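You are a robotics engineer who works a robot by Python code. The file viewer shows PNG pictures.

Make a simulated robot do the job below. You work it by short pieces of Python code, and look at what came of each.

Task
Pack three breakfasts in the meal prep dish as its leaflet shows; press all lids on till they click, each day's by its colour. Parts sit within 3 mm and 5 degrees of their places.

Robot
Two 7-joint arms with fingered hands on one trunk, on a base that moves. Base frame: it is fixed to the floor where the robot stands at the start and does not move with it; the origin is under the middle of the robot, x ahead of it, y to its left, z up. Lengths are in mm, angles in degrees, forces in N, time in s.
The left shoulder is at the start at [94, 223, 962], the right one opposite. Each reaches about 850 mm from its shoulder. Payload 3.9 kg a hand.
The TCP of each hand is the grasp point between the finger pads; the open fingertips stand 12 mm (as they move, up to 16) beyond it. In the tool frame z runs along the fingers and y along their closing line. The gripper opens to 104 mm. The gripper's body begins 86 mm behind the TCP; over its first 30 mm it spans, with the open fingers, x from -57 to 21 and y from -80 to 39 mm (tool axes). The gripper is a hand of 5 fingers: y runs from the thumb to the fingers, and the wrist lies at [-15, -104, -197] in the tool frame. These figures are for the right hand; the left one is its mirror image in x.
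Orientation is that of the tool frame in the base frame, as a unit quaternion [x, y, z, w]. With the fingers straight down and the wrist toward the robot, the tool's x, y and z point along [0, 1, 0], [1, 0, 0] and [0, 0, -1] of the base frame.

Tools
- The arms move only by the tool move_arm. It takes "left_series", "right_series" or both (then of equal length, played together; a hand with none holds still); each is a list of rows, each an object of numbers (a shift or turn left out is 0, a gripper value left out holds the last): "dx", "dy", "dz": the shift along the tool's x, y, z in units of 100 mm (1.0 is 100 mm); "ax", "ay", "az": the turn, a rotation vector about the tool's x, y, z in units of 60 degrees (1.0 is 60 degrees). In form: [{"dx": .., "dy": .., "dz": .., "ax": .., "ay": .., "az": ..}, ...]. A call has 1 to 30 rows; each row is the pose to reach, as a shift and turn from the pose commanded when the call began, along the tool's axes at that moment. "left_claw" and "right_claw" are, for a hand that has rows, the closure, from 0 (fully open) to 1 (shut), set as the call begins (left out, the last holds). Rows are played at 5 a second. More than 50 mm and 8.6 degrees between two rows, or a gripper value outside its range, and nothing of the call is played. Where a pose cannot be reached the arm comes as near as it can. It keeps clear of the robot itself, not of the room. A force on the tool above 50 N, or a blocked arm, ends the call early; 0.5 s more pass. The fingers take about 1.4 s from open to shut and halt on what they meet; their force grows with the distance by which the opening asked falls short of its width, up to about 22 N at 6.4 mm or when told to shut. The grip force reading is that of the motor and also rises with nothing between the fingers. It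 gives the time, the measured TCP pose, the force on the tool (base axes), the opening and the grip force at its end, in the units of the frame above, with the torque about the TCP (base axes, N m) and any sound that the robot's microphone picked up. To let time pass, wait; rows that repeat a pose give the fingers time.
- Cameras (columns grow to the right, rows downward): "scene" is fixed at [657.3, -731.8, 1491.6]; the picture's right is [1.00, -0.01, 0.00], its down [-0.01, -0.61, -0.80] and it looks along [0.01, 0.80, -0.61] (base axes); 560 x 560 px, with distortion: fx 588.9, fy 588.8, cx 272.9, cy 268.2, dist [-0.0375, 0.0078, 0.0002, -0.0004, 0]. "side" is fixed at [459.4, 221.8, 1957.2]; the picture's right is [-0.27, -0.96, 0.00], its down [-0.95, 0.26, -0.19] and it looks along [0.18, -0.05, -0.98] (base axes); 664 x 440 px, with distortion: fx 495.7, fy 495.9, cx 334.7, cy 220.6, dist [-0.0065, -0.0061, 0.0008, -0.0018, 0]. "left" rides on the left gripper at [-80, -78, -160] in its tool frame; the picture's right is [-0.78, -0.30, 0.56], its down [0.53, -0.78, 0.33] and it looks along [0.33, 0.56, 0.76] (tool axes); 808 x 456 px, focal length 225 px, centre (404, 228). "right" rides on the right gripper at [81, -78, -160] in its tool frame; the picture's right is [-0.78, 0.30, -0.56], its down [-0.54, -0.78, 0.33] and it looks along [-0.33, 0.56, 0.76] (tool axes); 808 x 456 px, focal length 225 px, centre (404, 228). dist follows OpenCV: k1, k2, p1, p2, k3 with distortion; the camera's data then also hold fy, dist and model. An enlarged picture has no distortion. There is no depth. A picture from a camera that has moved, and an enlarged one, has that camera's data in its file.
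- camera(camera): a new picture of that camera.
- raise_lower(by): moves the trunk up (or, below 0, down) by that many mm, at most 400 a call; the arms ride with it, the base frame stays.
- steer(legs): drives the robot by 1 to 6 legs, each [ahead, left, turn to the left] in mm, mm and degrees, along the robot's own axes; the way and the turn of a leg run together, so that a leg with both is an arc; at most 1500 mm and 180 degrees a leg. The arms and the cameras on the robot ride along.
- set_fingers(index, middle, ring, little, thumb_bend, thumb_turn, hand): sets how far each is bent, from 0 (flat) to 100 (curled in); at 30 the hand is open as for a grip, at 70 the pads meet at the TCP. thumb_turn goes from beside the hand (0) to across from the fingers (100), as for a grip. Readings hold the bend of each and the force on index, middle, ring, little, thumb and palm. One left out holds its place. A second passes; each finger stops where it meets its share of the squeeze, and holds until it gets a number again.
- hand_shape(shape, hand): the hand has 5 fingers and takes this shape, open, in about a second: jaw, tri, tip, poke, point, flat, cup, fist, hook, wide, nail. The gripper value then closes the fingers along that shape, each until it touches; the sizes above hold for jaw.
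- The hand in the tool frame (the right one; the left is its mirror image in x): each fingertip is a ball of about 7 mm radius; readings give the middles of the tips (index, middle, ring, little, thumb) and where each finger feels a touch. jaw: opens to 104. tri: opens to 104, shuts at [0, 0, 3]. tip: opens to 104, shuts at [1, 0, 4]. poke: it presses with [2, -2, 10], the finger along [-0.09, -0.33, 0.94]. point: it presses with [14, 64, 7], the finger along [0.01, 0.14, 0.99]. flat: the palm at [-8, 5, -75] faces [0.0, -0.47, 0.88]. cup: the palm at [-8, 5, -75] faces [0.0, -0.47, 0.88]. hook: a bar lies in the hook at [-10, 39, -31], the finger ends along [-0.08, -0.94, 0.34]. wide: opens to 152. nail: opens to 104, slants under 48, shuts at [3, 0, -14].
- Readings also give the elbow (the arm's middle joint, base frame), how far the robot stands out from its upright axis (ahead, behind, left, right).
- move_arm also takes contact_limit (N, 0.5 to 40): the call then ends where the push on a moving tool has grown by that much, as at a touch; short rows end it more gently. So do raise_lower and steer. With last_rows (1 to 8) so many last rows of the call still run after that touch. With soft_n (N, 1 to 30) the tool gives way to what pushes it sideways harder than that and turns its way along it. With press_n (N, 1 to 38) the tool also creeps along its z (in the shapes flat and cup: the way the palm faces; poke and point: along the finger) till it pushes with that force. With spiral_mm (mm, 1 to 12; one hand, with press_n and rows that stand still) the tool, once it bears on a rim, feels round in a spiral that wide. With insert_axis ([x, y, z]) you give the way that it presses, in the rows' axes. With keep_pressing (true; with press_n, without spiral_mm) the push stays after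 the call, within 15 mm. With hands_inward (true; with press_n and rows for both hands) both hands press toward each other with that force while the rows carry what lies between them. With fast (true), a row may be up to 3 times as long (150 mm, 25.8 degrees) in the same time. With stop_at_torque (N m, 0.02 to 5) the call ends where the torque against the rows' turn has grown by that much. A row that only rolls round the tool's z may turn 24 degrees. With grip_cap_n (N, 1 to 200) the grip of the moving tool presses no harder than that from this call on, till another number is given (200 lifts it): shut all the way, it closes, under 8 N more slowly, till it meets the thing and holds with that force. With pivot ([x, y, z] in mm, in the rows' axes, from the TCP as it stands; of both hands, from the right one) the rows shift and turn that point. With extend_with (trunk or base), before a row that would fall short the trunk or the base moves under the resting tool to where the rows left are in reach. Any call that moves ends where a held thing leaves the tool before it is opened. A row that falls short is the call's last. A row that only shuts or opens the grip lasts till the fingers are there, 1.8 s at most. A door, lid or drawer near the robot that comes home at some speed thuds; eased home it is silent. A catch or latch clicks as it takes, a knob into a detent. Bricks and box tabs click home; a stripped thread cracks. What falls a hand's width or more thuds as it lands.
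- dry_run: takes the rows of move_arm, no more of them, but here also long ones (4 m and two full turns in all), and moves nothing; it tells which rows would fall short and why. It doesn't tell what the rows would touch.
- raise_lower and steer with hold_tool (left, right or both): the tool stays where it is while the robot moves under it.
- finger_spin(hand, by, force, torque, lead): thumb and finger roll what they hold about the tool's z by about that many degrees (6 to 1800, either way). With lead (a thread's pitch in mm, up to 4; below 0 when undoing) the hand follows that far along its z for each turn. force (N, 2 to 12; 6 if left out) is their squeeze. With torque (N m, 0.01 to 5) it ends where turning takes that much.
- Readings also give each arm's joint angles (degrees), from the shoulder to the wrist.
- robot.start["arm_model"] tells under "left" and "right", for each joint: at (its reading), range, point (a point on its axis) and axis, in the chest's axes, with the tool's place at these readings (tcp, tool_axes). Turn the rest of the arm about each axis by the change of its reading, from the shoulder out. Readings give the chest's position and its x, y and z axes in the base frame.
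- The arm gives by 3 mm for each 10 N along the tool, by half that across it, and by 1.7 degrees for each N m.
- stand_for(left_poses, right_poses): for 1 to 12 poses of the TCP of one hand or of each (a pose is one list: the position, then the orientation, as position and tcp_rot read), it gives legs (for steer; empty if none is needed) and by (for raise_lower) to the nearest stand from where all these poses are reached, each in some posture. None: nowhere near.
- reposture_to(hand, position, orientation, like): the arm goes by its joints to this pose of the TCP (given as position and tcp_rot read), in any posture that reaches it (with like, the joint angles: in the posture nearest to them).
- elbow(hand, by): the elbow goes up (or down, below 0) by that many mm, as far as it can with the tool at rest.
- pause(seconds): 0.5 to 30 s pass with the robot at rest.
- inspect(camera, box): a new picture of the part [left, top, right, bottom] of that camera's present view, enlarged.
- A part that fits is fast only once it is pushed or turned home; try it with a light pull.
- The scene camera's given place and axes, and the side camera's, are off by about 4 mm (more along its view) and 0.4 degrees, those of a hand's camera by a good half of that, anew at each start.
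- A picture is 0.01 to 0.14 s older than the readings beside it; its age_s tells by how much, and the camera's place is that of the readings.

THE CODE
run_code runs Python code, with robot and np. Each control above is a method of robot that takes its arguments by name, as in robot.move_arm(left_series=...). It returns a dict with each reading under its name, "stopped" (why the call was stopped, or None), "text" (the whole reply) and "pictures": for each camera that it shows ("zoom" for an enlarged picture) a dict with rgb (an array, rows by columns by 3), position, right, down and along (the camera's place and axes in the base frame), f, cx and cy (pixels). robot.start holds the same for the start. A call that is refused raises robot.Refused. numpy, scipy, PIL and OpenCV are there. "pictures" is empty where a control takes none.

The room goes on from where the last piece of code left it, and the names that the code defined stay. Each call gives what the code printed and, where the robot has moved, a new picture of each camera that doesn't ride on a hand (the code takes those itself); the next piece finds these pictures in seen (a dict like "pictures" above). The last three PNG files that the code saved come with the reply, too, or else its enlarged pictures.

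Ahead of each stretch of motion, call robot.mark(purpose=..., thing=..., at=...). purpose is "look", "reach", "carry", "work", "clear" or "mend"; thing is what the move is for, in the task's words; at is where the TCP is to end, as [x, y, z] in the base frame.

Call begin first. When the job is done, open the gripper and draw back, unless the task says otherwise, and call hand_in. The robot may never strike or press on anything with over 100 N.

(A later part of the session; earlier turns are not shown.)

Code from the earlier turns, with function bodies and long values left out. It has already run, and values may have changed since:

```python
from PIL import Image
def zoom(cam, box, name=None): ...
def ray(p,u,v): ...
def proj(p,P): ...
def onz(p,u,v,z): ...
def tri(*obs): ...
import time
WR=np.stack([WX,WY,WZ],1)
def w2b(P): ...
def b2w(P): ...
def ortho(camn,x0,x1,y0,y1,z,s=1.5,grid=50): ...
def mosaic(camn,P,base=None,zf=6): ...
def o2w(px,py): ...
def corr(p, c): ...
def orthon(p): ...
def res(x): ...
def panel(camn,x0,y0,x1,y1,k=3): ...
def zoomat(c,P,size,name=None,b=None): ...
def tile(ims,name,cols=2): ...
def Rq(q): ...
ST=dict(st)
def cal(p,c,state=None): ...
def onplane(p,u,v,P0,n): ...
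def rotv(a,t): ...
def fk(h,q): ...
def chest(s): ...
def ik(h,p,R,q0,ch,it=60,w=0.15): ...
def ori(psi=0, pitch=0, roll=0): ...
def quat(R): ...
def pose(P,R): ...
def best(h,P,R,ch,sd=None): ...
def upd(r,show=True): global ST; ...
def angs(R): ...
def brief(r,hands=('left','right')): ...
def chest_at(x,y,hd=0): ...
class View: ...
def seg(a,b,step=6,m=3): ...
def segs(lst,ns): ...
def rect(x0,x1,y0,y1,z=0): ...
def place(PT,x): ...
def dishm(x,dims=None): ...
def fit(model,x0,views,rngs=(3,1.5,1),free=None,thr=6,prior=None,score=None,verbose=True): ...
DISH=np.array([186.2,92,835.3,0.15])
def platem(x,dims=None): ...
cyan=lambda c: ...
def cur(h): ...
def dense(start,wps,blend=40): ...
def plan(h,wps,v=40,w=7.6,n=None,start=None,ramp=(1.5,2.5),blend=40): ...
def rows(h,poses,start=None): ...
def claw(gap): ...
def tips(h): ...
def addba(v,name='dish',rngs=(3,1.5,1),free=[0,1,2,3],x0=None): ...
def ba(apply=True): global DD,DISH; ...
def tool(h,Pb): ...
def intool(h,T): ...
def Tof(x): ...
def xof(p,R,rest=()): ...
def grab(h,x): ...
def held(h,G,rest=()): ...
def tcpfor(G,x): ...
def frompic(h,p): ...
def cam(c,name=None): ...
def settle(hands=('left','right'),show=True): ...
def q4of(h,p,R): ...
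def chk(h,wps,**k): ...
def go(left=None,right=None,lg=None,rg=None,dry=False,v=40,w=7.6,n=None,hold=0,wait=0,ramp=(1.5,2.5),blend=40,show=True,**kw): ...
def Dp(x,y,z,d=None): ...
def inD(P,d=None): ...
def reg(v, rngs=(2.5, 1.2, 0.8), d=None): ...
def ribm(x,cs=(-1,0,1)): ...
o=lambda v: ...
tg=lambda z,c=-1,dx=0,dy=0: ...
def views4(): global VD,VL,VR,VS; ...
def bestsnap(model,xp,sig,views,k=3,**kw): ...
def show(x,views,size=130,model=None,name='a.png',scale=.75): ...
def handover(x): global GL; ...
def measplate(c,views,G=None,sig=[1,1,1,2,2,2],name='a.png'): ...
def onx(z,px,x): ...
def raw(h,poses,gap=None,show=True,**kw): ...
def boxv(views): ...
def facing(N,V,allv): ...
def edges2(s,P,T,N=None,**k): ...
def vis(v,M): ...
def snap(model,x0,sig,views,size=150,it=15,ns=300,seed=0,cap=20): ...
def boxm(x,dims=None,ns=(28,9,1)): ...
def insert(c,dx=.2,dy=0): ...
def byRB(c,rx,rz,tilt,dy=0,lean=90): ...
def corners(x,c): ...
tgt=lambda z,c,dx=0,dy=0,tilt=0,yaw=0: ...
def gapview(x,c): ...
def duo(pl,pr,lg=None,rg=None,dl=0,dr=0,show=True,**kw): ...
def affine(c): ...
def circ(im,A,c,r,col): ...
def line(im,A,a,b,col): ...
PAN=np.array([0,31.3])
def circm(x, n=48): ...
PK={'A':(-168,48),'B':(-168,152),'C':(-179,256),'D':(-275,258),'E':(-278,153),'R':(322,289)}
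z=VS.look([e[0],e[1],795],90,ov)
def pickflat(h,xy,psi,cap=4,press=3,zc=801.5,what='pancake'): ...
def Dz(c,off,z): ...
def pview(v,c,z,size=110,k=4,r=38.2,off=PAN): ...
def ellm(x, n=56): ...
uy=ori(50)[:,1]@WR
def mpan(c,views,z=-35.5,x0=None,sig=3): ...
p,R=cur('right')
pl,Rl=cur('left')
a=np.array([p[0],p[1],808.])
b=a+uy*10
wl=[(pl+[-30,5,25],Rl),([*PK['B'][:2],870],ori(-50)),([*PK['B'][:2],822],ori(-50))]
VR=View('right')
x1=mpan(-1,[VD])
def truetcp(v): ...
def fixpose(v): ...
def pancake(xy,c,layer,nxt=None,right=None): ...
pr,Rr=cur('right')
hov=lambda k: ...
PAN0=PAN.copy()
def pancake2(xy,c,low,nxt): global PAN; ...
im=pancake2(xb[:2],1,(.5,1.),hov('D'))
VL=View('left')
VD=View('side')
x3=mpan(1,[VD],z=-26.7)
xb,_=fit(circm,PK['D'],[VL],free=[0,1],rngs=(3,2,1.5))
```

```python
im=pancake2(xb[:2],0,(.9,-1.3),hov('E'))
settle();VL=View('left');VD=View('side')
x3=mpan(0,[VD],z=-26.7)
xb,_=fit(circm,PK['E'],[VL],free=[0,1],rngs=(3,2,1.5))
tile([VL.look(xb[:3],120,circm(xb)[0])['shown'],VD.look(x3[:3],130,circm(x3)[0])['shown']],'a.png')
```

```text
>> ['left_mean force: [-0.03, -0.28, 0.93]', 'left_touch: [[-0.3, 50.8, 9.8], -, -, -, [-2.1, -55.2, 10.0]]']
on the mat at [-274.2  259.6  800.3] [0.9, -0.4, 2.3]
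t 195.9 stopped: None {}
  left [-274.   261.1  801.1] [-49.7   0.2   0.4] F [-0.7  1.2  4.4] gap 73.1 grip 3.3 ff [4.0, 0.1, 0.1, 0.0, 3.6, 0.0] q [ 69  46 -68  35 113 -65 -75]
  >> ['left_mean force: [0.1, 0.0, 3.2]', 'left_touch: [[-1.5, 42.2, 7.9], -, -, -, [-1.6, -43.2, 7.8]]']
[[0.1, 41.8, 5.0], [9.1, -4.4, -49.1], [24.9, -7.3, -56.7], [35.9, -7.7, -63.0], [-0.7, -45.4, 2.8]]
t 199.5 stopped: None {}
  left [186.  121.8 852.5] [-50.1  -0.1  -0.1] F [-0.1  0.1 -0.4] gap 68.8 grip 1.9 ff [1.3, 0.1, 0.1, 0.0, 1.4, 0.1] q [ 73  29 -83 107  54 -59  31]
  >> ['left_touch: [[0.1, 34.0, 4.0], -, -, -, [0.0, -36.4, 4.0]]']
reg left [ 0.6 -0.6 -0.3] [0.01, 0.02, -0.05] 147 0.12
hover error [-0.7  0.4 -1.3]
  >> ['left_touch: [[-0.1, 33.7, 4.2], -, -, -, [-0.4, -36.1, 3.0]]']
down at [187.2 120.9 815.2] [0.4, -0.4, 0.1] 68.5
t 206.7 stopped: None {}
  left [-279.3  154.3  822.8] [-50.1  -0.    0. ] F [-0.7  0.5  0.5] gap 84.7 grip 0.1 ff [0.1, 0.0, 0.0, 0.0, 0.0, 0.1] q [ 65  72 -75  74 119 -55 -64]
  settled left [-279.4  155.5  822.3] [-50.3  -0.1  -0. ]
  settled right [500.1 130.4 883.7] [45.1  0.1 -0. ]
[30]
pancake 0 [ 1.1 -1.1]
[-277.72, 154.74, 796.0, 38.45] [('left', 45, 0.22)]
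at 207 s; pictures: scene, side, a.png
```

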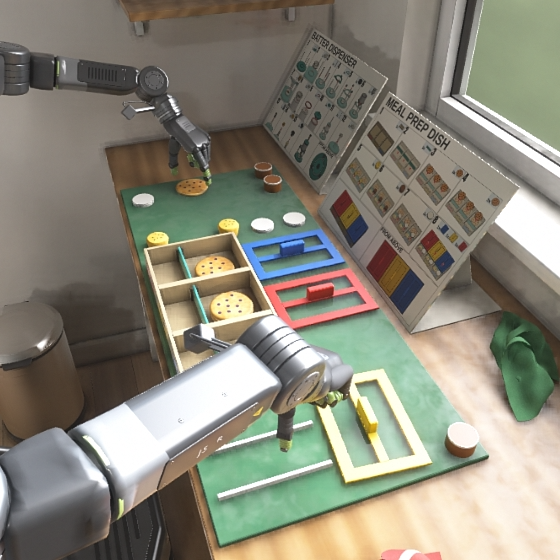

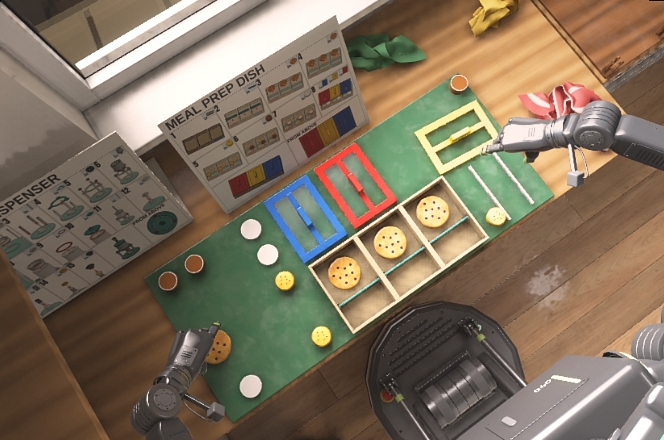

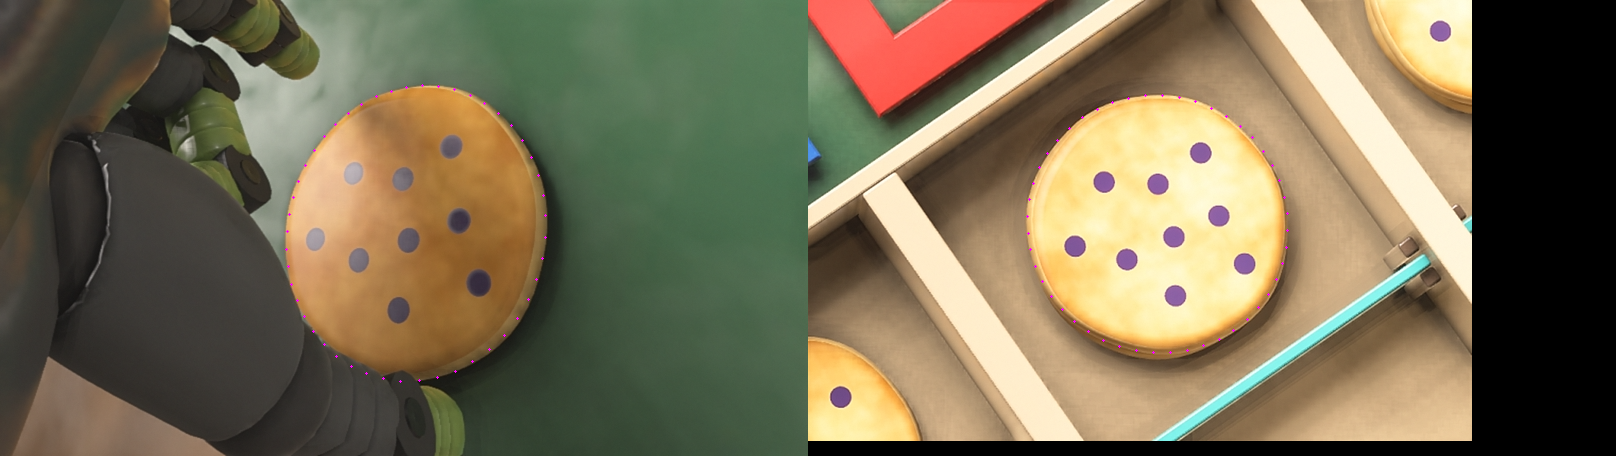

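```python
VS=View('scene');VR=View('right')
IT={'e1':(-65,187,812.5,21.5),'e2':(-64,37,812.5,21.5),'e3':(430.6,33,812.5,21.5),'c1':(-286,337,817.5,21.5),'c2':(-215,336.5,817.5,21.5),'c3':(559.6,352,817,21.5),'l1':(-65.4,335,799.8,24),'l2':(-65.2,262,799.8,24),'l3':(-257,35,799.8,24)}
ims=[]
for k,p in IT.items():
    vs=[VD,VS] if k!='e3' else [VD,VR]
    x=bestsnap(circm,p,[1.5,1.5,1,.4],vs,k=1,size=70,ns=200,it=10);x,_=fit(circm,x,vs,rngs=(1,.8));IT[k]=x
    if k in('e1','c2','l2'):
        ov=np.r_[circm(x)[0],circm([x[0],x[1],790.3,x[3]])[0]]
        ims.append(VS.look(x[:3]-[0,0,8],70,ov)['shown'])
tile(ims,'a.png',cols=3)
```

```text
[64]
[-65.27, 187.28, 814.78, 20.78] [('side', 45, 0.2), ('scene', 40, 0.19)]
[60]
[-65.07, 36.0, 814.79, 20.22] [('side', 42, 0.08), ('scene', 45, 0.11)]
[67]
[429.05, 32.14, 815.13, 20.58] [('side', 45, 0.25), ('right', 44, 0.19)]
[79]
[-286.51, 336.77, 815.79, 21.24] [('side', 48, 0.12), ('scene', 47, 0.11)]
[79]
[-216.22, 336.81, 815.96, 21.16] [('side', 48, 0.06), ('scene', 41, 0.09)]
[78]
[559.1, 350.59, 815.68, 21.34] [('side', 47, 0.11), ('scene', 48, 0.08)]
[86]
[-65.58, 335.1, 798.68, 24.15] [('side', 48, 0.09), ('scene', 48, 0.1)]
[86]
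[-65.47, 261.75, 798.72, 24.16] [('side', 48, 0.08), ('scene', 48, 0.1)]
[83]
[-257.23, 34.72, 798.74, 24.25] [('side', 47, 0.05), ('scene', 47, 0.1)]
at 207 s; pictures: a.png
```

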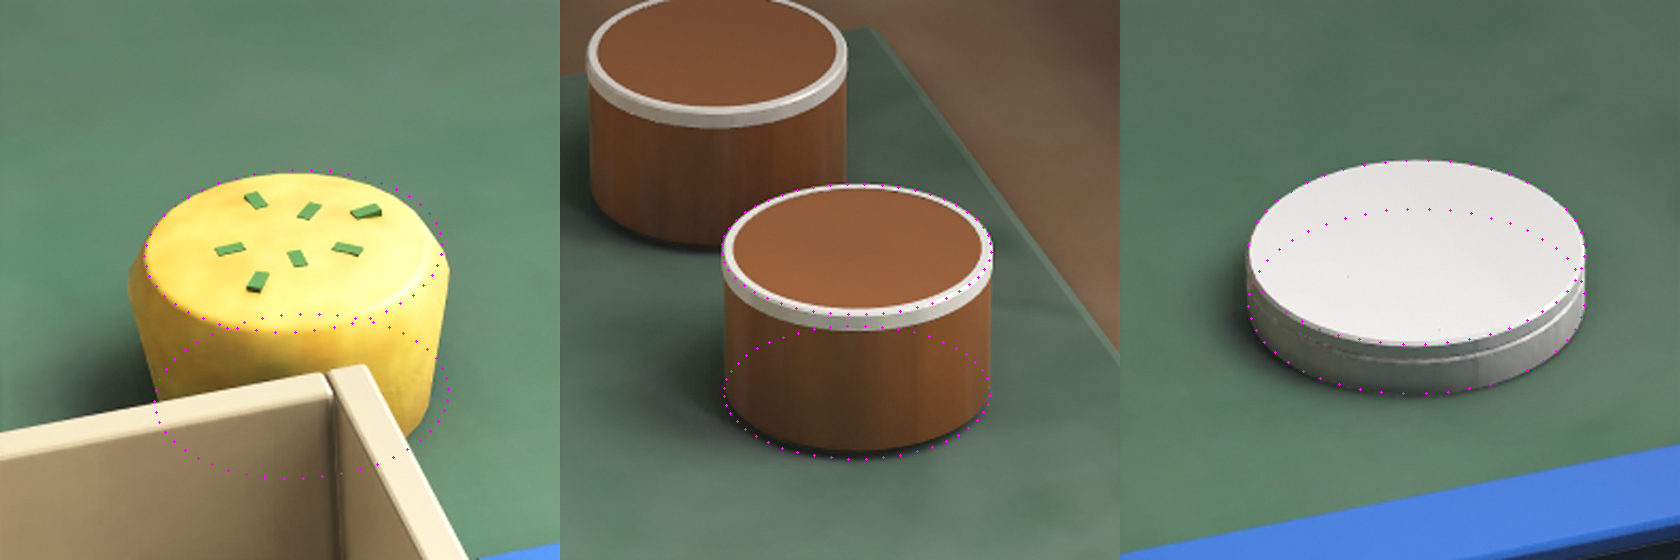

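```python
from scipy.optimize import differential_evolution
EGG=np.array([-26,-55.3]);CUP=np.array([26,-55.3])
def handmodel(h,half,asym=0):
    # spheres (x,y,z,r) in the tool frame; half = half the clear gap between the pads
    yi=half+7+asym;yt=-(half+7.5)+asym
    ai=np.radians(np.interp(yi,[7,28.5,50,58],[52,42,12,0]));at=np.radians(np.interp(-yt,[8,27.5,44,52,58],[38,24,8,0,-8]))
    bi=np.array([0,yi,4.3]);dip=bi+15.7*np.array([0,np.sin(ai),-np.cos(ai)]);pip=dip+[2,np.interp(yi,[7,28.5,58],[12,3.2,-6]),-25.5];mcp=np.array([11,28,-76.])
    bt=np.array([0,yt,3.3]);ip=bt+19.5*np.array([-.05,-np.sin(at),-np.cos(at)]);tm=ip+32*np.array([0,-np.sin(at*.8),-np.cos(at*.8)])
    S=[]
    def cap(a,b,r0,r1,n=6):
        for t in np.linspace(0,1,n): S.append(np.r_[np.array(a)*(1-t)+np.array(b)*t,r0+(r1-r0)*t])
    cap(bi,dip,7,8.2);cap(dip,pip,8.2,8.7);cap(pip,mcp,8.7,9.5);cap(bt,ip,8,9.5);cap(ip,tm,9.5,11.5);cap(tm,[0,-45,-90],12,16)
    S.append(np.r_[bi+[0,7.5*np.cos(ai)-3*np.sin(ai),7.5*np.sin(ai)+3*np.cos(ai)],1.5]);S.append(np.r_[bt+[0,-8*np.cos(at)+4*np.sin(at),8*np.sin(at)+4*np.cos(at)],1.5])
    cap([-9,4,-33],[-7,29,-31],8.2,8.7,4);cap([-25,0,-40],[-26,25,-36],8.2,8.7,4);cap([-40,-6,-50],[-44,17,-40],8.2,8.7,4)
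    S=np.array(S)
    if h=='left': S[:,0]*=-1
    return S
BOX=np.array([[-63,-57.3,-90,90,-46,0],[57.3,69,-90,90,-46,0],[-200,200,-90.2,-84.3,-46,0],[-56,56,-25,-21,-40,-7.2],[53.3,58,-31,-15,-40,-10],[-58,-53.3,-31,-15,-40,-10],[-69,-57.3,-90,90,-46,0]])
def sdf(P,cyl):
    lo=BOX[:,[0,2,4]];hi=BOX[:,[1,3,5]];q=np.maximum(lo-P[:,None],P[:,None]-hi)
    d=(np.linalg.norm(np.maximum(q,0),axis=2)+np.minimum(q.max(2),0))
    for cx,cy,r,top in cyl:
        q=np.stack([np.hypot(P[:,0]-cx,P[:,1]-cy)-r,P[:,2]-top],1);d=np.c_[d,np.linalg.norm(np.maximum(q,0),axis=1)+np.minimum(q.max(1),0)]
    return d
def clearance(h,C,top,r,psi,pitch,roll,depth,drop,cyl,opening=1.5,asym=0,detail=False):
    R=WR.T@ori(psi,pitch,roll);out=[]
    mid=np.array([C[0],C[1],top+drop-depth])
    for half in((r-1)/np.cos(np.radians(pitch)),(r+opening)/np.cos(np.radians(pitch))):
        S=handmodel(h,half,asym);P=mid+(S[:,:3]-[0,asym-.25,3.8])@R.T;d=sdf(P,cyl)-S[:,3:];out.append(d)
    d=np.minimum(*out)
    if detail: return d.min(),[(int(i),int(j),round(float(d[i,j]),1)) for i,j in zip(*np.unravel_index(np.argsort(d,axis=None)[:6],d.shape))]
    return d.min()
def search(h,C,top,r,depth,cyl,psis,drop,rollmax=30,pmax=8,off=1.5,opening=1.5):
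    f=lambda x:-clearance(h,C+off*x[3]*np.array([np.cos(x[4]),np.sin(x[4])]),top,r,x[0],x[1],x[2],depth+abs(np.tan(np.radians(x[1])))*28,drop,cyl,opening)
    s=differential_evolution(f,[psis,(-pmax,pmax+1e-6),(-rollmax,rollmax+1e-6),(0,1),(-4,4)],maxiter=40,popsize=12,seed=1,polish=False)
    return round(-s.fun,1),np.round(s.x[:3]).tolist(),np.round(off*s.x[3]*np.array([np.cos(s.x[4]),np.sin(s.x[4])]),1).tolist()
egg=[(*EGG,22,-15.5)]
for nm,C,top,r,depth,cyl in[('cup',CUP,-14,21.2,3,egg),('lid',CUP,-11.3+4,24.2,2.5,egg),('egg',EGG,-15.5,20,5,[])]:
    for drop in(0,4,8,12):
        print(nm,drop,[ (h[0],search(h,C,top,r,depth,cyl,ps,drop)) for h,ps in(('left',(-90,0)),('left',(-150,-90)),('right',(0,90)),('right',(90,150)))])
```

```text
cup 0 [('l', (np.float64(-4.1), [-50.0, 8.0, -15.0], [-1.3, -0.7])), ('l', (np.float64(-4.4), [-128.0, 8.0, 7.0], [-1.2, 0.9])), ('r', (np.float64(-2.2), [54.0, -8.0, -10.0], [-1.3, 0.7])), ('r', (np.float64(-2.3), [126.0, -8.0, 20.0], [-1.4, -0.5]))]
cup 4 [('l', (np.float64(-2.3), [-51.0, 8.0, -19.0], [-1.4, -0.6])), ('l', (np.float64(-4.1), [-130.0, 8.0, 6.0], [-1.0, 1.1])), ('r', (np.float64(-1.3), [55.0, -8.0, -13.0], [-1.4, 0.6])), ('r', (np.float64(-1.1), [124.0, -6.0, 17.0], [-1.4, -0.6]))]
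cup 8 [('l', (np.float64(-0.6), [-51.0, 8.0, -24.0], [-1.4, -0.5])), ('l', (np.float64(-2.5), [-130.0, 8.0, 5.0], [-1.3, 0.8])), ('r', (np.float64(-0.5), [56.0, -8.0, -16.0], [-1.3, 0.5])), ('r', (np.float64(0.1), [123.0, -7.0, 24.0], [-1.4, -0.5]))]
cup 12 [('l', (np.float64(1.1), [-52.0, 8.0, -29.0], [-1.5, 0.2])), ('l', (np.float64(-0.7), [-130.0, 8.0, 6.0], [-1.3, 0.7])), ('r', (np.float64(0.5), [54.0, -7.0, -16.0], [-1.4, 0.5])), ('r', (np.float64(1.3), [129.0, 0.0, 30.0], [-1.5, 0.2]))]
lid 0 [('l', (np.float64(-2.4), [-50.0, 8.0, -25.0], [-1.4, -0.4])), ('l', (np.float64(-4.0), [-130.0, 8.0, 6.0], [-1.2, 0.8])), ('r', (np.float64(-2.2), [55.0, -8.0, -17.0], [-1.3, 0.7])), ('r', (np.float64(-2.1), [124.0, -6.0, 19.0], [-1.3, -0.6]))]
lid 4 [('l', (np.float64(-0.8), [-52.0, 7.0, -26.0], [-1.5, 0.0])), ('l', (np.float64(-2.3), [-130.0, 8.0, 7.0], [-1.3, 0.7])), ('r', (np.float64(-1.4), [54.0, -8.0, -15.0], [-1.5, 0.3])), ('r', (np.float64(-1.1), [129.0, -0.0, 26.0], [-1.4, -0.6]))]
lid 8 [('l', (np.float64(0.1), [-52.0, 8.0, -30.0], [-1.0, 1.1])), ('l', (np.float64(-0.6), [-129.0, 8.0, 8.0], [-1.4, 0.5])), ('r', (np.float64(-0.4), [51.0, -6.0, -11.0], [-1.4, 0.6])), ('r', (np.float64(0.0), [132.0, 1.0, 27.0], [-1.2, 0.9]))]
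lid 12 [('l', (np.float64(0.7), [-48.0, 0.0, -23.0], [-1.0, 1.1])), ('l', (np.float64(1.1), [-130.0, 6.0, 3.0], [-1.5, 0.3])), ('r', (np.float64(0.6), [49.0, -6.0, -5.0], [-1.2, 0.9])), ('r', (np.float64(0.7), [133.0, -0.0, 18.0], [-1.1, 1.0]))]
egg 0 [('l', (np.float64(-2.1), [-53.0, -8.0, 9.0], [1.4, 0.6])), ('l', (np.float64(-2.3), [-122.0, -8.0, -11.0], [1.2, -0.9])), ('r', (np.float64(-4.9), [50.0, 8.0, 16.0], [1.1, -0.9])), ('r', (np.float64(-4.2), [128.0, 8.0, -6.0], [1.3, 0.3]))]
egg 4 [('l', (np.float64(-1.6), [-54.0, -8.0, 11.0], [1.2, 0.9])), ('l', (np.float64(-1.1), [-123.0, -8.0, -15.0], [1.2, -0.9])), ('r', (np.float64(-3.4), [51.0, 8.0, 15.0], [1.4, -0.5])), ('r', (np.float64(-3.9), [129.0, 8.0, -7.0], [1.2, 0.9]))]
egg 8 [('l', (np.float64(-0.7), [-55.0, -8.0, 13.0], [1.3, 0.7])), ('l', (np.float64(0.0), [-123.0, -8.0, -18.0], [1.4, -0.4])), ('r', (np.float64(-1.5), [51.0, 8.0, 19.0], [1.4, -0.5])), ('r', (np.float64(-3.5), [130.0, 8.0, -4.0], [1.2, 0.9]))]
egg 12 [('l', (np.float64(0.2), [-56.0, -8.0, 16.0], [1.5, 0.3])), ('l', (np.float64(1.1), [-122.0, -7.0, -25.0], [1.5, -0.1])), ('r', (np.float64(0.0), [51.0, 8.0, 26.0], [1.3, -0.6])), ('r', (np.float64(-1.9), [130.0, 8.0, -4.0], [1.2, 0.8]))]
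at 207 s; pictures: none, as the robot has not moved
```

```python
def clearance(h,C,top,r,psi,pitch,roll,depth,drop,cyl,opening=1.5,asym=0,lat=0,detail=False):
    R=WR.T@ori(psi,pitch,roll);out=[];ux=(WR.T@ori(psi))[:,0]
    mid=np.array([C[0],C[1],top+drop-depth])+ux*lat
    for rr in(r-1,r+opening):
        half=(np.sqrt((rr+7.2)**2-lat**2)-7.2)/np.cos(np.radians(pitch))
        S=handmodel(h,half,asym);P=mid+(S[:,:3]-[0,asym-.25,3.8])@R.T;out.append(sdf(P,cyl)-S[:,3:])
    d=np.minimum(*out)
    if detail: return round(float(d.min()),1),[(int(i),int(j),round(float(d[i,j]),1)) for i,j in zip(*np.unravel_index(np.argsort(d,axis=None)[:8],d.shape))]
    return d.min()
def search(h,C,top,r,depth,cyl,psis,drop,rollmax=30,pmax=5,off=1.,opening=1.5,latmax=8,asym=0):
    f=lambda x:-clearance(h,C+off*x[3]*np.array([np.cos(x[4]),np.sin(x[4])]),top,r,x[0],x[1],x[2],depth+abs(np.tan(np.radians(x[1])))*28,drop,cyl,opening,x[6],x[5])
    s=differential_evolution(f,[psis,(-pmax,pmax+1e-6),(-rollmax,rollmax+1e-6),(0,1),(-4,4),(-latmax,latmax+1e-6),(-asym,asym+1e-6)],maxiter=45,popsize=12,seed=1,polish=False)
    return '%.1f psi %.0f pit %.0f roll %.0f lat %.1f as %.0f off %s'%(-s.fun,*s.x[:3],s.x[5],s.x[6],np.round(off*s.x[3]*np.array([np.cos(s.x[4]),np.sin(s.x[4])]),1).tolist())
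egg=[(*EGG,21.5,-16)]
for nm,C,top,r,depth,cyl in[('cup',CUP,-14,21.2,2.5,egg),('lid',CUP,-11.3+4.5,24.2,2,egg),('egg',EGG,-15.5,19.5,5,[])]:
    for drop in(0,5):
        for h,ps in(('left',(-90,0)),('left',(-150,-90)),('right',(0,90)),('right',(90,150))):
            print(nm,drop,h,search(h,C,top,r,depth,cyl,ps,drop))
```

```text
cup 0 left -3.9 psi -50 pit 5 roll 3 lat 4.7 as 0 off [-0.7, -0.6]
cup 0 left -4.9 psi -126 pit 5 roll -5 lat -5.9 as 0 off [-0.7, 0.7]
cup 0 right -2.9 psi 51 pit -5 roll 5 lat 4.9 as 0 off [-0.7, 0.7]
cup 0 right -2.2 psi 127 pit -4 roll 2 lat -5.1 as 0 off [-0.6, -0.8]
cup 5 left -2.1 psi -49 pit 5 roll -20 lat 0.0 as 0 off [-0.8, -0.5]
cup 5 left -4.5 psi -129 pit 5 roll -23 lat -7.9 as 0 off [-0.7, 0.7]
cup 5 right -1.5 psi 53 pit -5 roll -4 lat 2.8 as 0 off [-0.8, 0.6]
cup 5 right -0.6 psi 127 pit -3 roll 0 lat -5.6 as 0 off [-0.6, -0.8]
lid 0 left -2.1 psi -50 pit 5 roll -17 lat 2.1 as 0 off [-0.6, -0.8]
lid 0 left -4.4 psi -131 pit 5 roll 0 lat -1.3 as 0 off [-0.7, 0.6]
lid 0 right -2.3 psi 53 pit -5 roll -5 lat 2.4 as 0 off [-0.7, 0.7]
lid 0 right -1.5 psi 127 pit -3 roll -10 lat -6.8 as 0 off [-0.7, -0.7]
lid 5 left 0.2 psi -50 pit 4 roll -8 lat 4.3 as 0 off [-0.8, -0.6]
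lid 5 left -2.0 psi -128 pit 5 roll -2 lat -3.1 as 0 off [-0.8, 0.6]
lid 5 right -1.2 psi 55 pit -5 roll 8 lat 5.8 as 0 off [-0.6, 0.8]
lid 5 right 0.2 psi 127 pit -5 roll 30 lat -3.2 as 0 off [-0.8, -0.5]
egg 0 left -2.7 psi -52 pit -5 roll -3 lat -4.5 as 0 off [0.7, 0.6]
egg 0 left -1.9 psi -126 pit -5 roll 8 lat 7.7 as 0 off [0.8, -0.6]
egg 0 right -4.9 psi 50 pit 5 roll -11 lat -7.9 as 0 off [0.6, -0.8]
egg 0 right -4.2 psi 128 pit 5 roll 8 lat 5.0 as 0 off [0.7, 0.6]
egg 5 left -1.9 psi -53 pit -5 roll -6 lat -6.0 as 0 off [0.8, 0.6]
egg 5 left -0.5 psi -126 pit -5 roll 4 lat 6.8 as 0 off [0.7, -0.7]
egg 5 right -2.8 psi 55 pit 5 roll -2 lat -7.4 as 0 off [0.7, -0.7]
egg 5 right -3.8 psi 123 pit 5 roll 7 lat 7.8 as 0 off [0.8, 0.6]
at 207 s; pictures: none, as the robot has not moved
```

```python
import inspect as _i
print(cur('left'),cur('right'),xb)
```

```text
(array([-279.4,  155.5,  822.3]), array([[ 0.5,  0.9, -0. ],
       [ 0.9, -0.5,  0. ],
       [-0. , -0. , -1. ]])) (array([500.1, 130.4, 883.7]), array([[-0.9,  0.4,  0. ],
       [ 0.4,  0.9,  0. ],
       [-0. ,  0. , -1. ]])) [-277.7  154.7  796.    38.5]
at 207 s; pictures: none, as the robot has not moved
```

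```python
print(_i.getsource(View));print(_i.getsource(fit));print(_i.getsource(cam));print(IT)
views4()
im=VD.ortho(-340,640,-60,420,795,k=1.8)
Image.fromarray(im).save('a.png')
z=VS.look(np.array([150,170,800]),1000)
Image.fromarray(z['rgb']).save('b.png')
```

```text
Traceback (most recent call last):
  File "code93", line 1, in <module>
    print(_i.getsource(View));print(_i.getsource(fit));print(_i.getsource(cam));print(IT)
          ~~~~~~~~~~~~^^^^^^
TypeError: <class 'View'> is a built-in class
at 207 s; pictures: none, as the robot has not moved
```

```python
print(IT); print(BOX)
views4()
im=VD.ortho(-340,640,-60,420,795,k=1.8)
Image.fromarray(im).save('a.png')
z=VS.look(np.array([150,170,800]),1000)
Image.fromarray(z['rgb']).save('b.png')
```

```text
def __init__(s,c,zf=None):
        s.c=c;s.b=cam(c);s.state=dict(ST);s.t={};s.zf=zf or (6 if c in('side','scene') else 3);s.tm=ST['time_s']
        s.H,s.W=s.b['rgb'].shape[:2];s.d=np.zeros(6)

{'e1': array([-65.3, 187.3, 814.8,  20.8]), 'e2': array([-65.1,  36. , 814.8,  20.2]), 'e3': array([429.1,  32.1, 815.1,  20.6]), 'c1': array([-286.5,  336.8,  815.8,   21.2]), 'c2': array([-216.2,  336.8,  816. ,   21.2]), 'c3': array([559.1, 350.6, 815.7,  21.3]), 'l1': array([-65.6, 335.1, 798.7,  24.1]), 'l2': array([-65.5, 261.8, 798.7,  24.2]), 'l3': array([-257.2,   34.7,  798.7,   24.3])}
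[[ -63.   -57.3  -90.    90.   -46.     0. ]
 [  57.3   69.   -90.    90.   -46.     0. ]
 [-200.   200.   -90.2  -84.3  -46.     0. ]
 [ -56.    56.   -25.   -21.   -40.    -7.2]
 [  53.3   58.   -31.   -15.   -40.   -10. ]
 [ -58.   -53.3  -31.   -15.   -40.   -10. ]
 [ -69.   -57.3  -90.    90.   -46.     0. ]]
at 207 s; pictures: a.png, b.png
```

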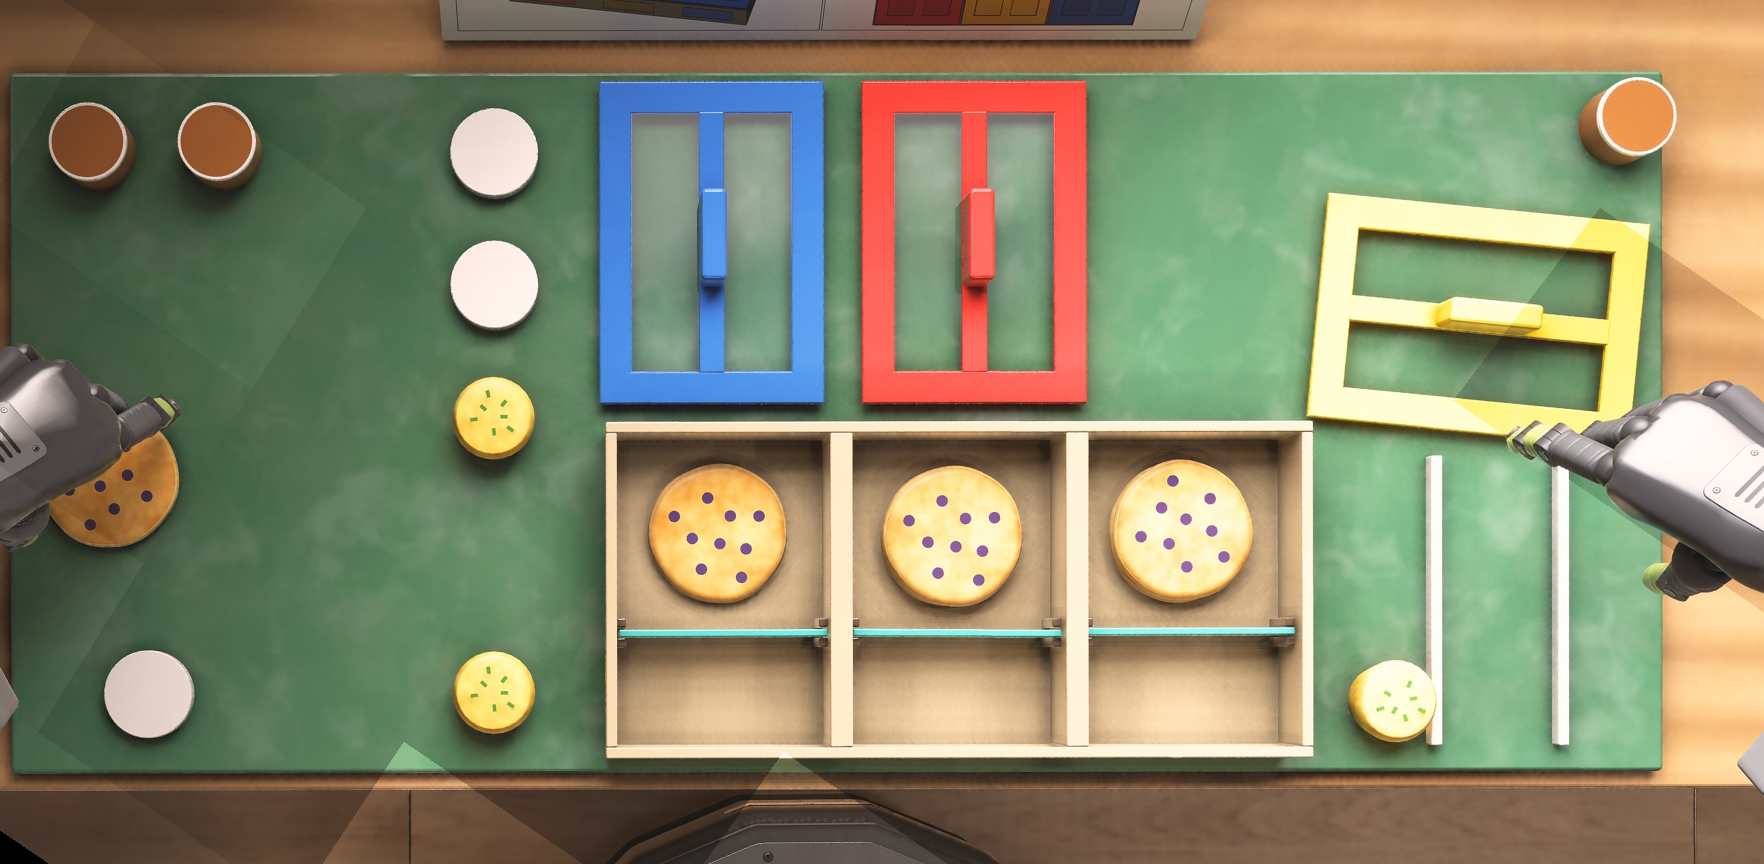

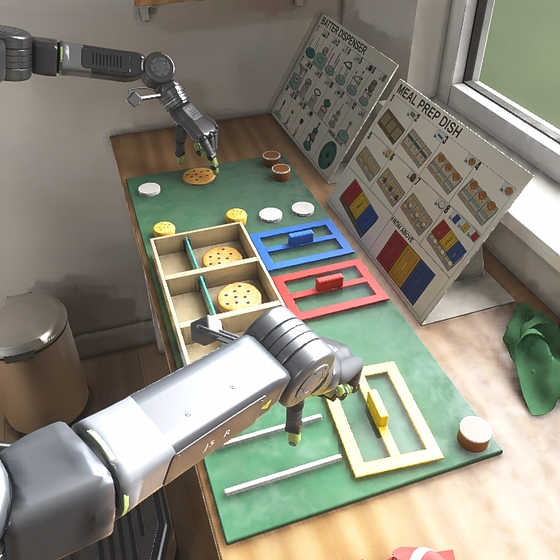

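```python
print({k:v for k,v in ST.items() if k.startswith('left') and ('fing' in k or 'bend' in k or 'touch' in k)})
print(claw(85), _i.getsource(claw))
import time as _t
t0=_t.time()
E_=np.array([-26,-55.3]);C_=np.array([26,-55.3])
for h,ps in(('left',(-80,-30)),('left',(-150,-100)),('right',(30,80)),('right',(100,150))):
    print('egg',h,search(h,E_,-15.5,21.7,5,[],ps,1,rollmax=12,pmax=2,latmax=3,asym=24))
print(_t.time()-t0)
```

```text
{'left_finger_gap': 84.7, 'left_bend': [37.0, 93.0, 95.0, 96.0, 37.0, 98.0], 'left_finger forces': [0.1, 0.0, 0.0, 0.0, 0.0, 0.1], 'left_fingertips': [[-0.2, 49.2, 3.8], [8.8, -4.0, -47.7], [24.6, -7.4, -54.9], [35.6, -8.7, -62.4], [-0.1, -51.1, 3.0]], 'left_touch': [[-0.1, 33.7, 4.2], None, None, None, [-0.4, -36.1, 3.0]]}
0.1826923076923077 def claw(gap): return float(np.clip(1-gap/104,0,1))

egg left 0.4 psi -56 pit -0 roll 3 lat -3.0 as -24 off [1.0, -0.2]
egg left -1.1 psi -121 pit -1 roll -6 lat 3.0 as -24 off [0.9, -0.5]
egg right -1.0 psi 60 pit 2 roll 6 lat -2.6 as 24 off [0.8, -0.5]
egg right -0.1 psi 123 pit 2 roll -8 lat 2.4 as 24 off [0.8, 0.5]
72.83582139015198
at 207 s; pictures: none, as the robot has not moved
```

```python
for h,ps in(('left',(-80,-30)),('left',(-150,-100)),('right',(30,80)),('right',(100,150))):
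    print('cup',h,search(h,C_,-14,21.2,4,egg,ps,1,rollmax=12,pmax=2,latmax=3,asym=24))
    print('lid',h,search(h,C_,-7,24.2,2,egg,ps,0,rollmax=12,pmax=2,latmax=3,asym=24,off=0))
```

```text
cup left -0.7 psi -57 pit 0 roll -12 lat 0.4 as 24 off [-0.9, -0.4]
lid left -2.0 psi -48 pit -0 roll -8 lat 3.0 as 14 off [-0.0, 0.0]
cup left 0.1 psi -125 pit 0 roll 10 lat -1.4 as 24 off [-0.6, 0.8]
lid left -0.8 psi -129 pit 2 roll -5 lat -2.7 as 24 off [-0.0, 0.0]
cup right 0.1 psi 54 pit 1 roll -5 lat 2.5 as -24 off [0.1, -0.0]
lid right -1.1 psi 50 pit -0 roll -2 lat 1.3 as -24 off [-0.0, -0.0]
cup right -1.1 psi 123 pit 1 roll 11 lat -1.3 as -24 off [-0.7, -0.4]
lid right -2.8 psi 132 pit -1 roll 0 lat -2.9 as 7 off [-0.0, -0.0]
at 207 s; pictures: none, as the robot has not moved
```

```python
print(ST['left_joint angles'],ST['right_joint angles'])
for h in('left','right'): print(h,[j['range'] for j in robot.start['arm_model'][h]['joints']] if 'joints' in robot.start['arm_model'][h] else robot.start['arm_model'][h].keys())
def tst(h,P,psi,roll=0):
    print(np.round(P),psi,end=' ');chk(h,[([P[0],P[1],875],ori(psi,0,roll)),([P[0],P[1],815],ori(psi,0,roll))],n=8)
for P in (IT['e2'][:2],Dz(-1,EGG,0)[:2],Dz(0,EGG,0)[:2],Dz(1,EGG,0)[:2],IT['e3'][:2]): tst('left',P+[18,12],-56)
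for c in(-1,0,1): tst('left',Dz(c,CUP,0)[:2]+[-18,12],-125,8)
for P in (IT['e3'][:2],Dz(1,EGG,0)[:2]):
    tst('right',P+[18,12],123,-8);tst('right',P+[18,-12],60)
for c in(-1,0,1): tst('right',Dz(c,CUP,0)[:2]+[-18,12],54,-5)
```

```text
[65.0, 71.5, -75.3, 73.8, 118.9, -54.6, -63.7] [88.8, 77.3, -97.1, 105.1, 100.0, -43.9, -23.4]
left dict_keys(['at', 'range', 'point', 'axis', 'slides', 'tcp', 'tool_axes'])
right dict_keys(['at', 'range', 'point', 'axis', 'slides', 'tcp', 'tool_axes'])
[-47.  48.] -56 left [(78, 47), (89, 52), (100, 44), (110, 34), (118, 26), (123, 21), (121, 22), (121, 23)] [ 62  72 -82 121  76 -40  -9] elbow [-354.9 -200.  1088.5]
[51. 48.] -56 left [(79, 48), (92, 52), (104, 40), (114, 30), (122, 22), (126, 18), (124, 19), (123, 21)] [ 64  56 -84 123  57 -47  15] elbow [-312.5 -131.4 1054.8]
[178.  48.] -56 left [(80, 48), (96, 48), (108, 36), (117, 27), (122, 22), (122, 22), (119, 25), (118, 26)] [ 67  33 -88 118  46 -57  33] elbow [-215.6  -49.9 1023.6]
[304.  48.] -56 left [(81, 49), (99, 45), (111, 33), (118, 26), (117, 27), (111, 33), (105, 34), (103, 34)] [ 69  11 -90 103  42 -61  42] elbow [ -93.9   -6.5 1016.8]
[447.  44.] -56 left [(83, 50), (102, 42), (113, 31), (115, 29), (107, 36), (91, 19), (78, 9), (76, 8)] [ 70 -15 -92  76  44 -59  42] elbow [  49.6  -15.9 1026. ]
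[67. 48.] -125 left [(77, 46), (86, 48), (95, 49), (101, 43), (105, 39), (106, 38), (104, 40), (103, 41)] [ 66  44 -79 103 103 -68 -79] elbow [-266.8  -83.7 1038.9]
[194.  48.] -125 left [(78, 47), (90, 51), (99, 45), (104, 40), (105, 39), (102, 42), (98, 46), (96, 48)] [ 69  26 -83  96  97 -63 -66] elbow [-175.2  -26.4 1026.4]
[320.  49.] -125 left [(80, 48), (93, 51), (102, 42), (105, 39), (101, 43), (91, 36), (82, 28), (81, 28)] [ 71   5 -85  81  94 -61 -60] elbow [ -59.4    0.4 1025.8]
[447.  44.] 123 right [(104, 40), (103, 41), (103, 41), (102, 42), (102, 42), (101, 40), (101, 43), (99, 45)] [  74   67  -90   99  119  -70 -104] elbow [ 689.1 -159.1 1100.7]
[447.  20.] 60 right [(106, 38), (111, 33), (116, 28), (120, 24), (123, 21), (123, 21), (121, 23), (121, 23)] [ 75  83 -98 121  92 -35 -30] elbow [ 718.4 -239.5 1126.9]
[304.  48.] 123 right [(105, 39), (107, 37), (108, 36), (108, 36), (109, 35), (107, 37), (106, 38), (105, 39)] [ 75  50 -91 105 110 -60 -82] elbow [ 633.9  -84.2 1078.8]
[304.  24.] 60 right [(107, 37), (113, 31), (119, 25), (125, 19), (129, 15), (130, 14), (128, 16), (127, 17)] [ 75  61 -98 127  58 -40  16] elbow [ 671.2 -130.1 1090.2]
[67. 48.] 54 right [(108, 36), (117, 27), (122, 22), (123, 20), (121, 23), (114, 29), (110, 34), (109, 35)] [ 77  13 -99 109  38 -62  53] elbow [ 449.7   10.  1055. ]
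[194.  48.] 54 right [(108, 36), (115, 29), (121, 23), (126, 18), (127, 17), (126, 18), (124, 20), (123, 21)] [ 75  37 -98 123  38 -56  44] elbow [ 575.2  -38.9 1061.3]
[320.  49.] 54 right [(107, 37), (113, 30), (120, 24), (125, 19), (129, 15), (130, 14), (128, 16), (127, 17)] [ 74  61 -98 127  48 -43  25] elbow [ 672.1 -131.6 1089.7]
at 207 s; pictures: none, as the robot has not moved
```

```python
def ydir(psi): return np.array([-np.sin(np.radians(psi)),np.cos(np.radians(psi))])
pe=IT['e2'][:2]+ydir(-28)*15
im=pancake2(xb[:2],-1,(-.7,1.1),nxt=[([*pe,880],ori(-28),30),([*pe,834],ori(-28))])
views4()
x=mpan(-1,[VD],z=-26.7)
tile([im,pview(VD,-1,x[2]),VL.look(IT['e2'][:3],130)['rgb'],VD.look(IT['e2'][:3],160)['rgb']],'a.png')
```

```text
>> ['left_mean force: [0.01, -0.4, 0.16]', 'left_touch: [[0.1, 49.3, 9.7], -, -, -, [-0.1, -51.5, 10.0]]']
  >> ['left_mean force: [0.21, -0.3, 2.84]', 'left_touch: [[-2.1, 53.8, 10.2], -, -, -, [-2.6, -55.0, 9.7]]']
on the mat at [-277.7  154.5  800.2] [0.4, 0.3, 3.1]
t 211.7 stopped: None {}
  left [-277.   154.2  801.1] [-49.6   0.1  -0.1] F [-0.1 -0.1  4.8] gap 71.4 grip 3.4 ff [5.1, 0.0, 0.1, 0.0, 4.6, 0.1] q [ 62  70 -75  73 120 -52 -65]
  >> ['left_mean force: [-0.18, -0.03, 3.7]', 'left_touch: [[-1.0, 40.1, 7.8], -, -, -, [-0.2, -42.0, 7.0]]']
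[[0.5, 42.4, 4.7], [8.7, -3.5, -51.6], [24.9, -7.2, -57.6], [36.0, -8.1, -65.3], [0.8, -44.4, 2.7]]
t 215.4 stopped: None {}
  left [ 59.1 120.8 851.4] [-50.1  -0.2  -0. ] F [-0.9 -0.2  0.4] gap 65.7 grip 3.0 ff [2.0, 0.0, 0.0, 0.1, 1.9, 0.1] q [ 72  50 -83 113  65 -51  16]
  >> ['left_touch: [[0.3, 34.6, 3.4], -, -, -, [-0.6, -34.9, 3.9]]']
reg left [-0.2  0.8 -0.7] [0.02, -0.01, -0.07] 171 0.18
hover error [-0.9 -1.  -3.3]
  >> ['left_touch: [[-0.9, 34.4, 4.0], -, -, -, [-0.4, -34.6, 3.4]]']
down at [ 57.9 123.4 816.3] [-0.1, 0.2, -0.4] 65.6
t 220.5 stopped: None {}
  left [-58.5  47.3 835.5] [-28.   -0.2   0.1] F [0.1 0.2 0.2] gap 83.7 grip 0.1 ff [0.1, 0.0, 0.0, 0.0, 0.0, 0.0] q [ 63  74 -83 131  45 -48  41]
[31]
pancake -1 [-2.4  1.2]
at 221 s; pictures: scene, side, a.png
```

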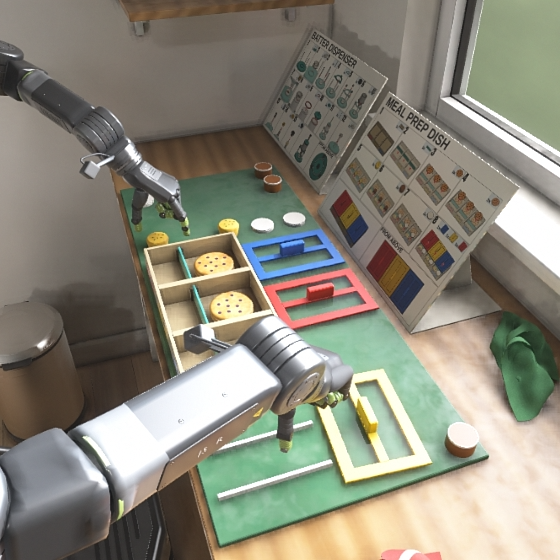

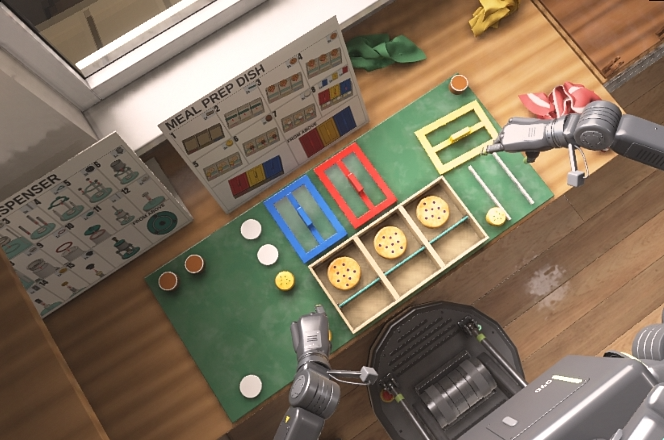

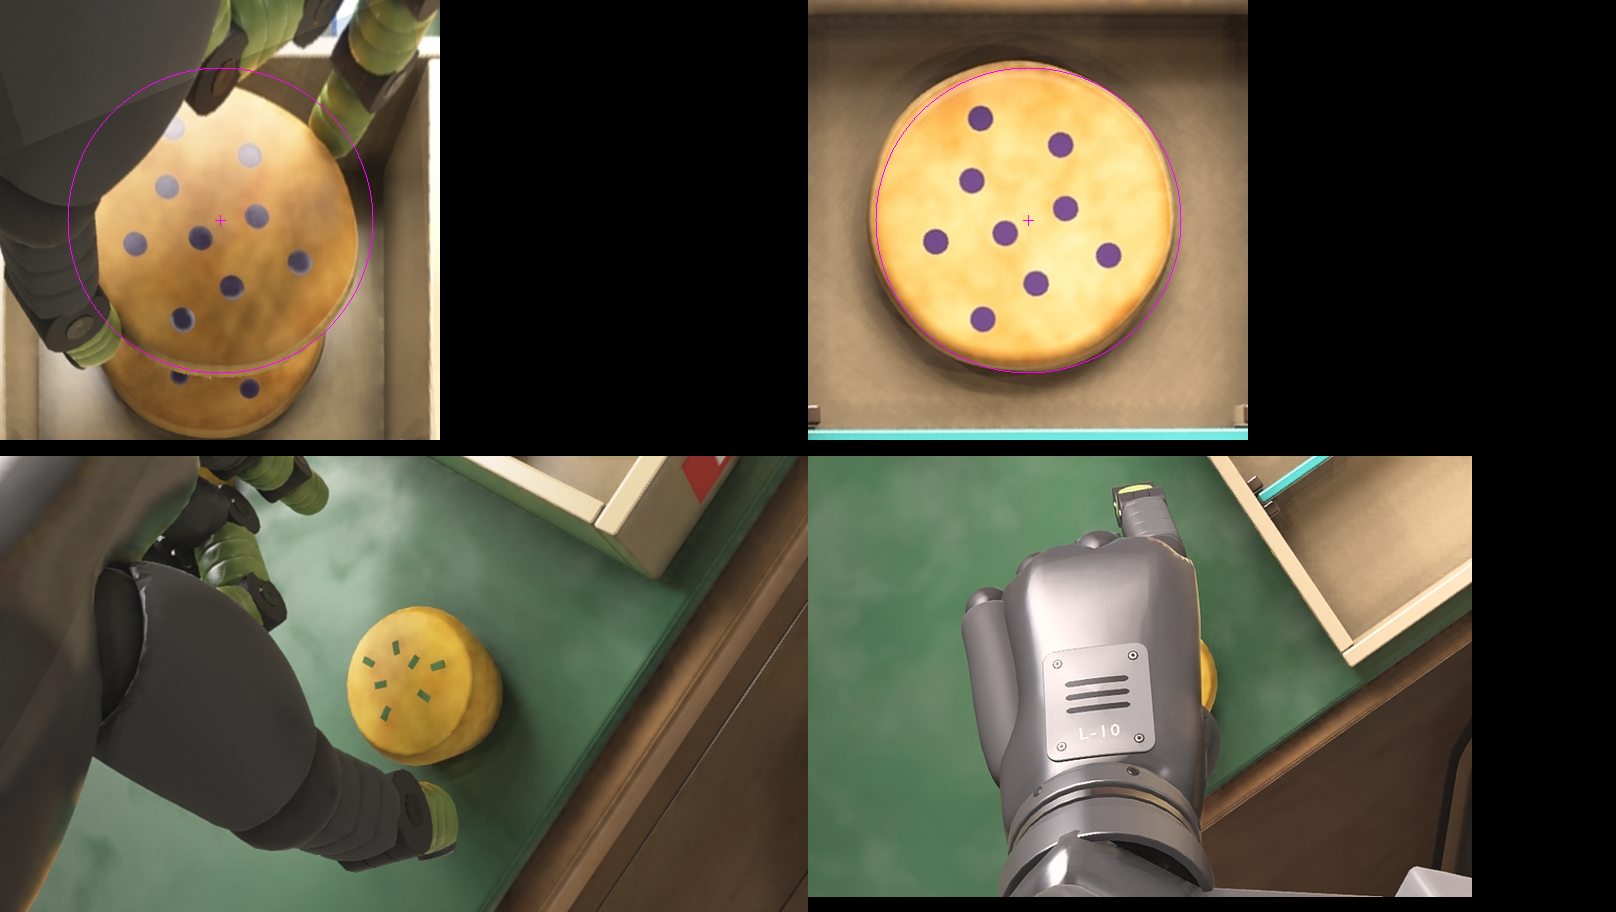

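```python
xd,_=fit(dishm,DISH,[VD,VS],rngs=(1.5,1,.8),free=[0,1,3]);print(DISH)
reg(VL)
ims=[]
for c in(-1,0,1):
    for zz in(-26.7,):
        x=mpan(c,[VD],z=zz)
    ims.append(pview(VD,c,x[2],size=100,k=6))
x=mpan(-1,[VS],z=-26.7);x=mpan(-1,[VL],z=-26.7)
ims+= [pview(VS,-1,DISH[2]-23.5,size=100,k=6),pview(VL,-1,DISH[2]-23.5,size=100,k=6),pview(VD,-1,DISH[2]-23.5,size=100,k=6)]
tile(ims,'a.png',3)
```

```text
[185.68, 91.38, 835.8, 0.1] [('side', 208, 0.1), ('scene', 170, 0.19)]
[185.7  91.5 835.8   0.1]
reg left [-0.4 -0.   0.5] [-0.02, 0.01, 0.01] 111 0.1
[31]
pancake -1 [-2.4  1.2]
[30]
pancake 0 [ 1. -1.]
[26]
pancake 1 [1.1 2.4]
[21]
pancake -1 [-6.1  1.8]
[33]
pancake -1 [-0.7  4.7]
at 221 s; pictures: a.png
```

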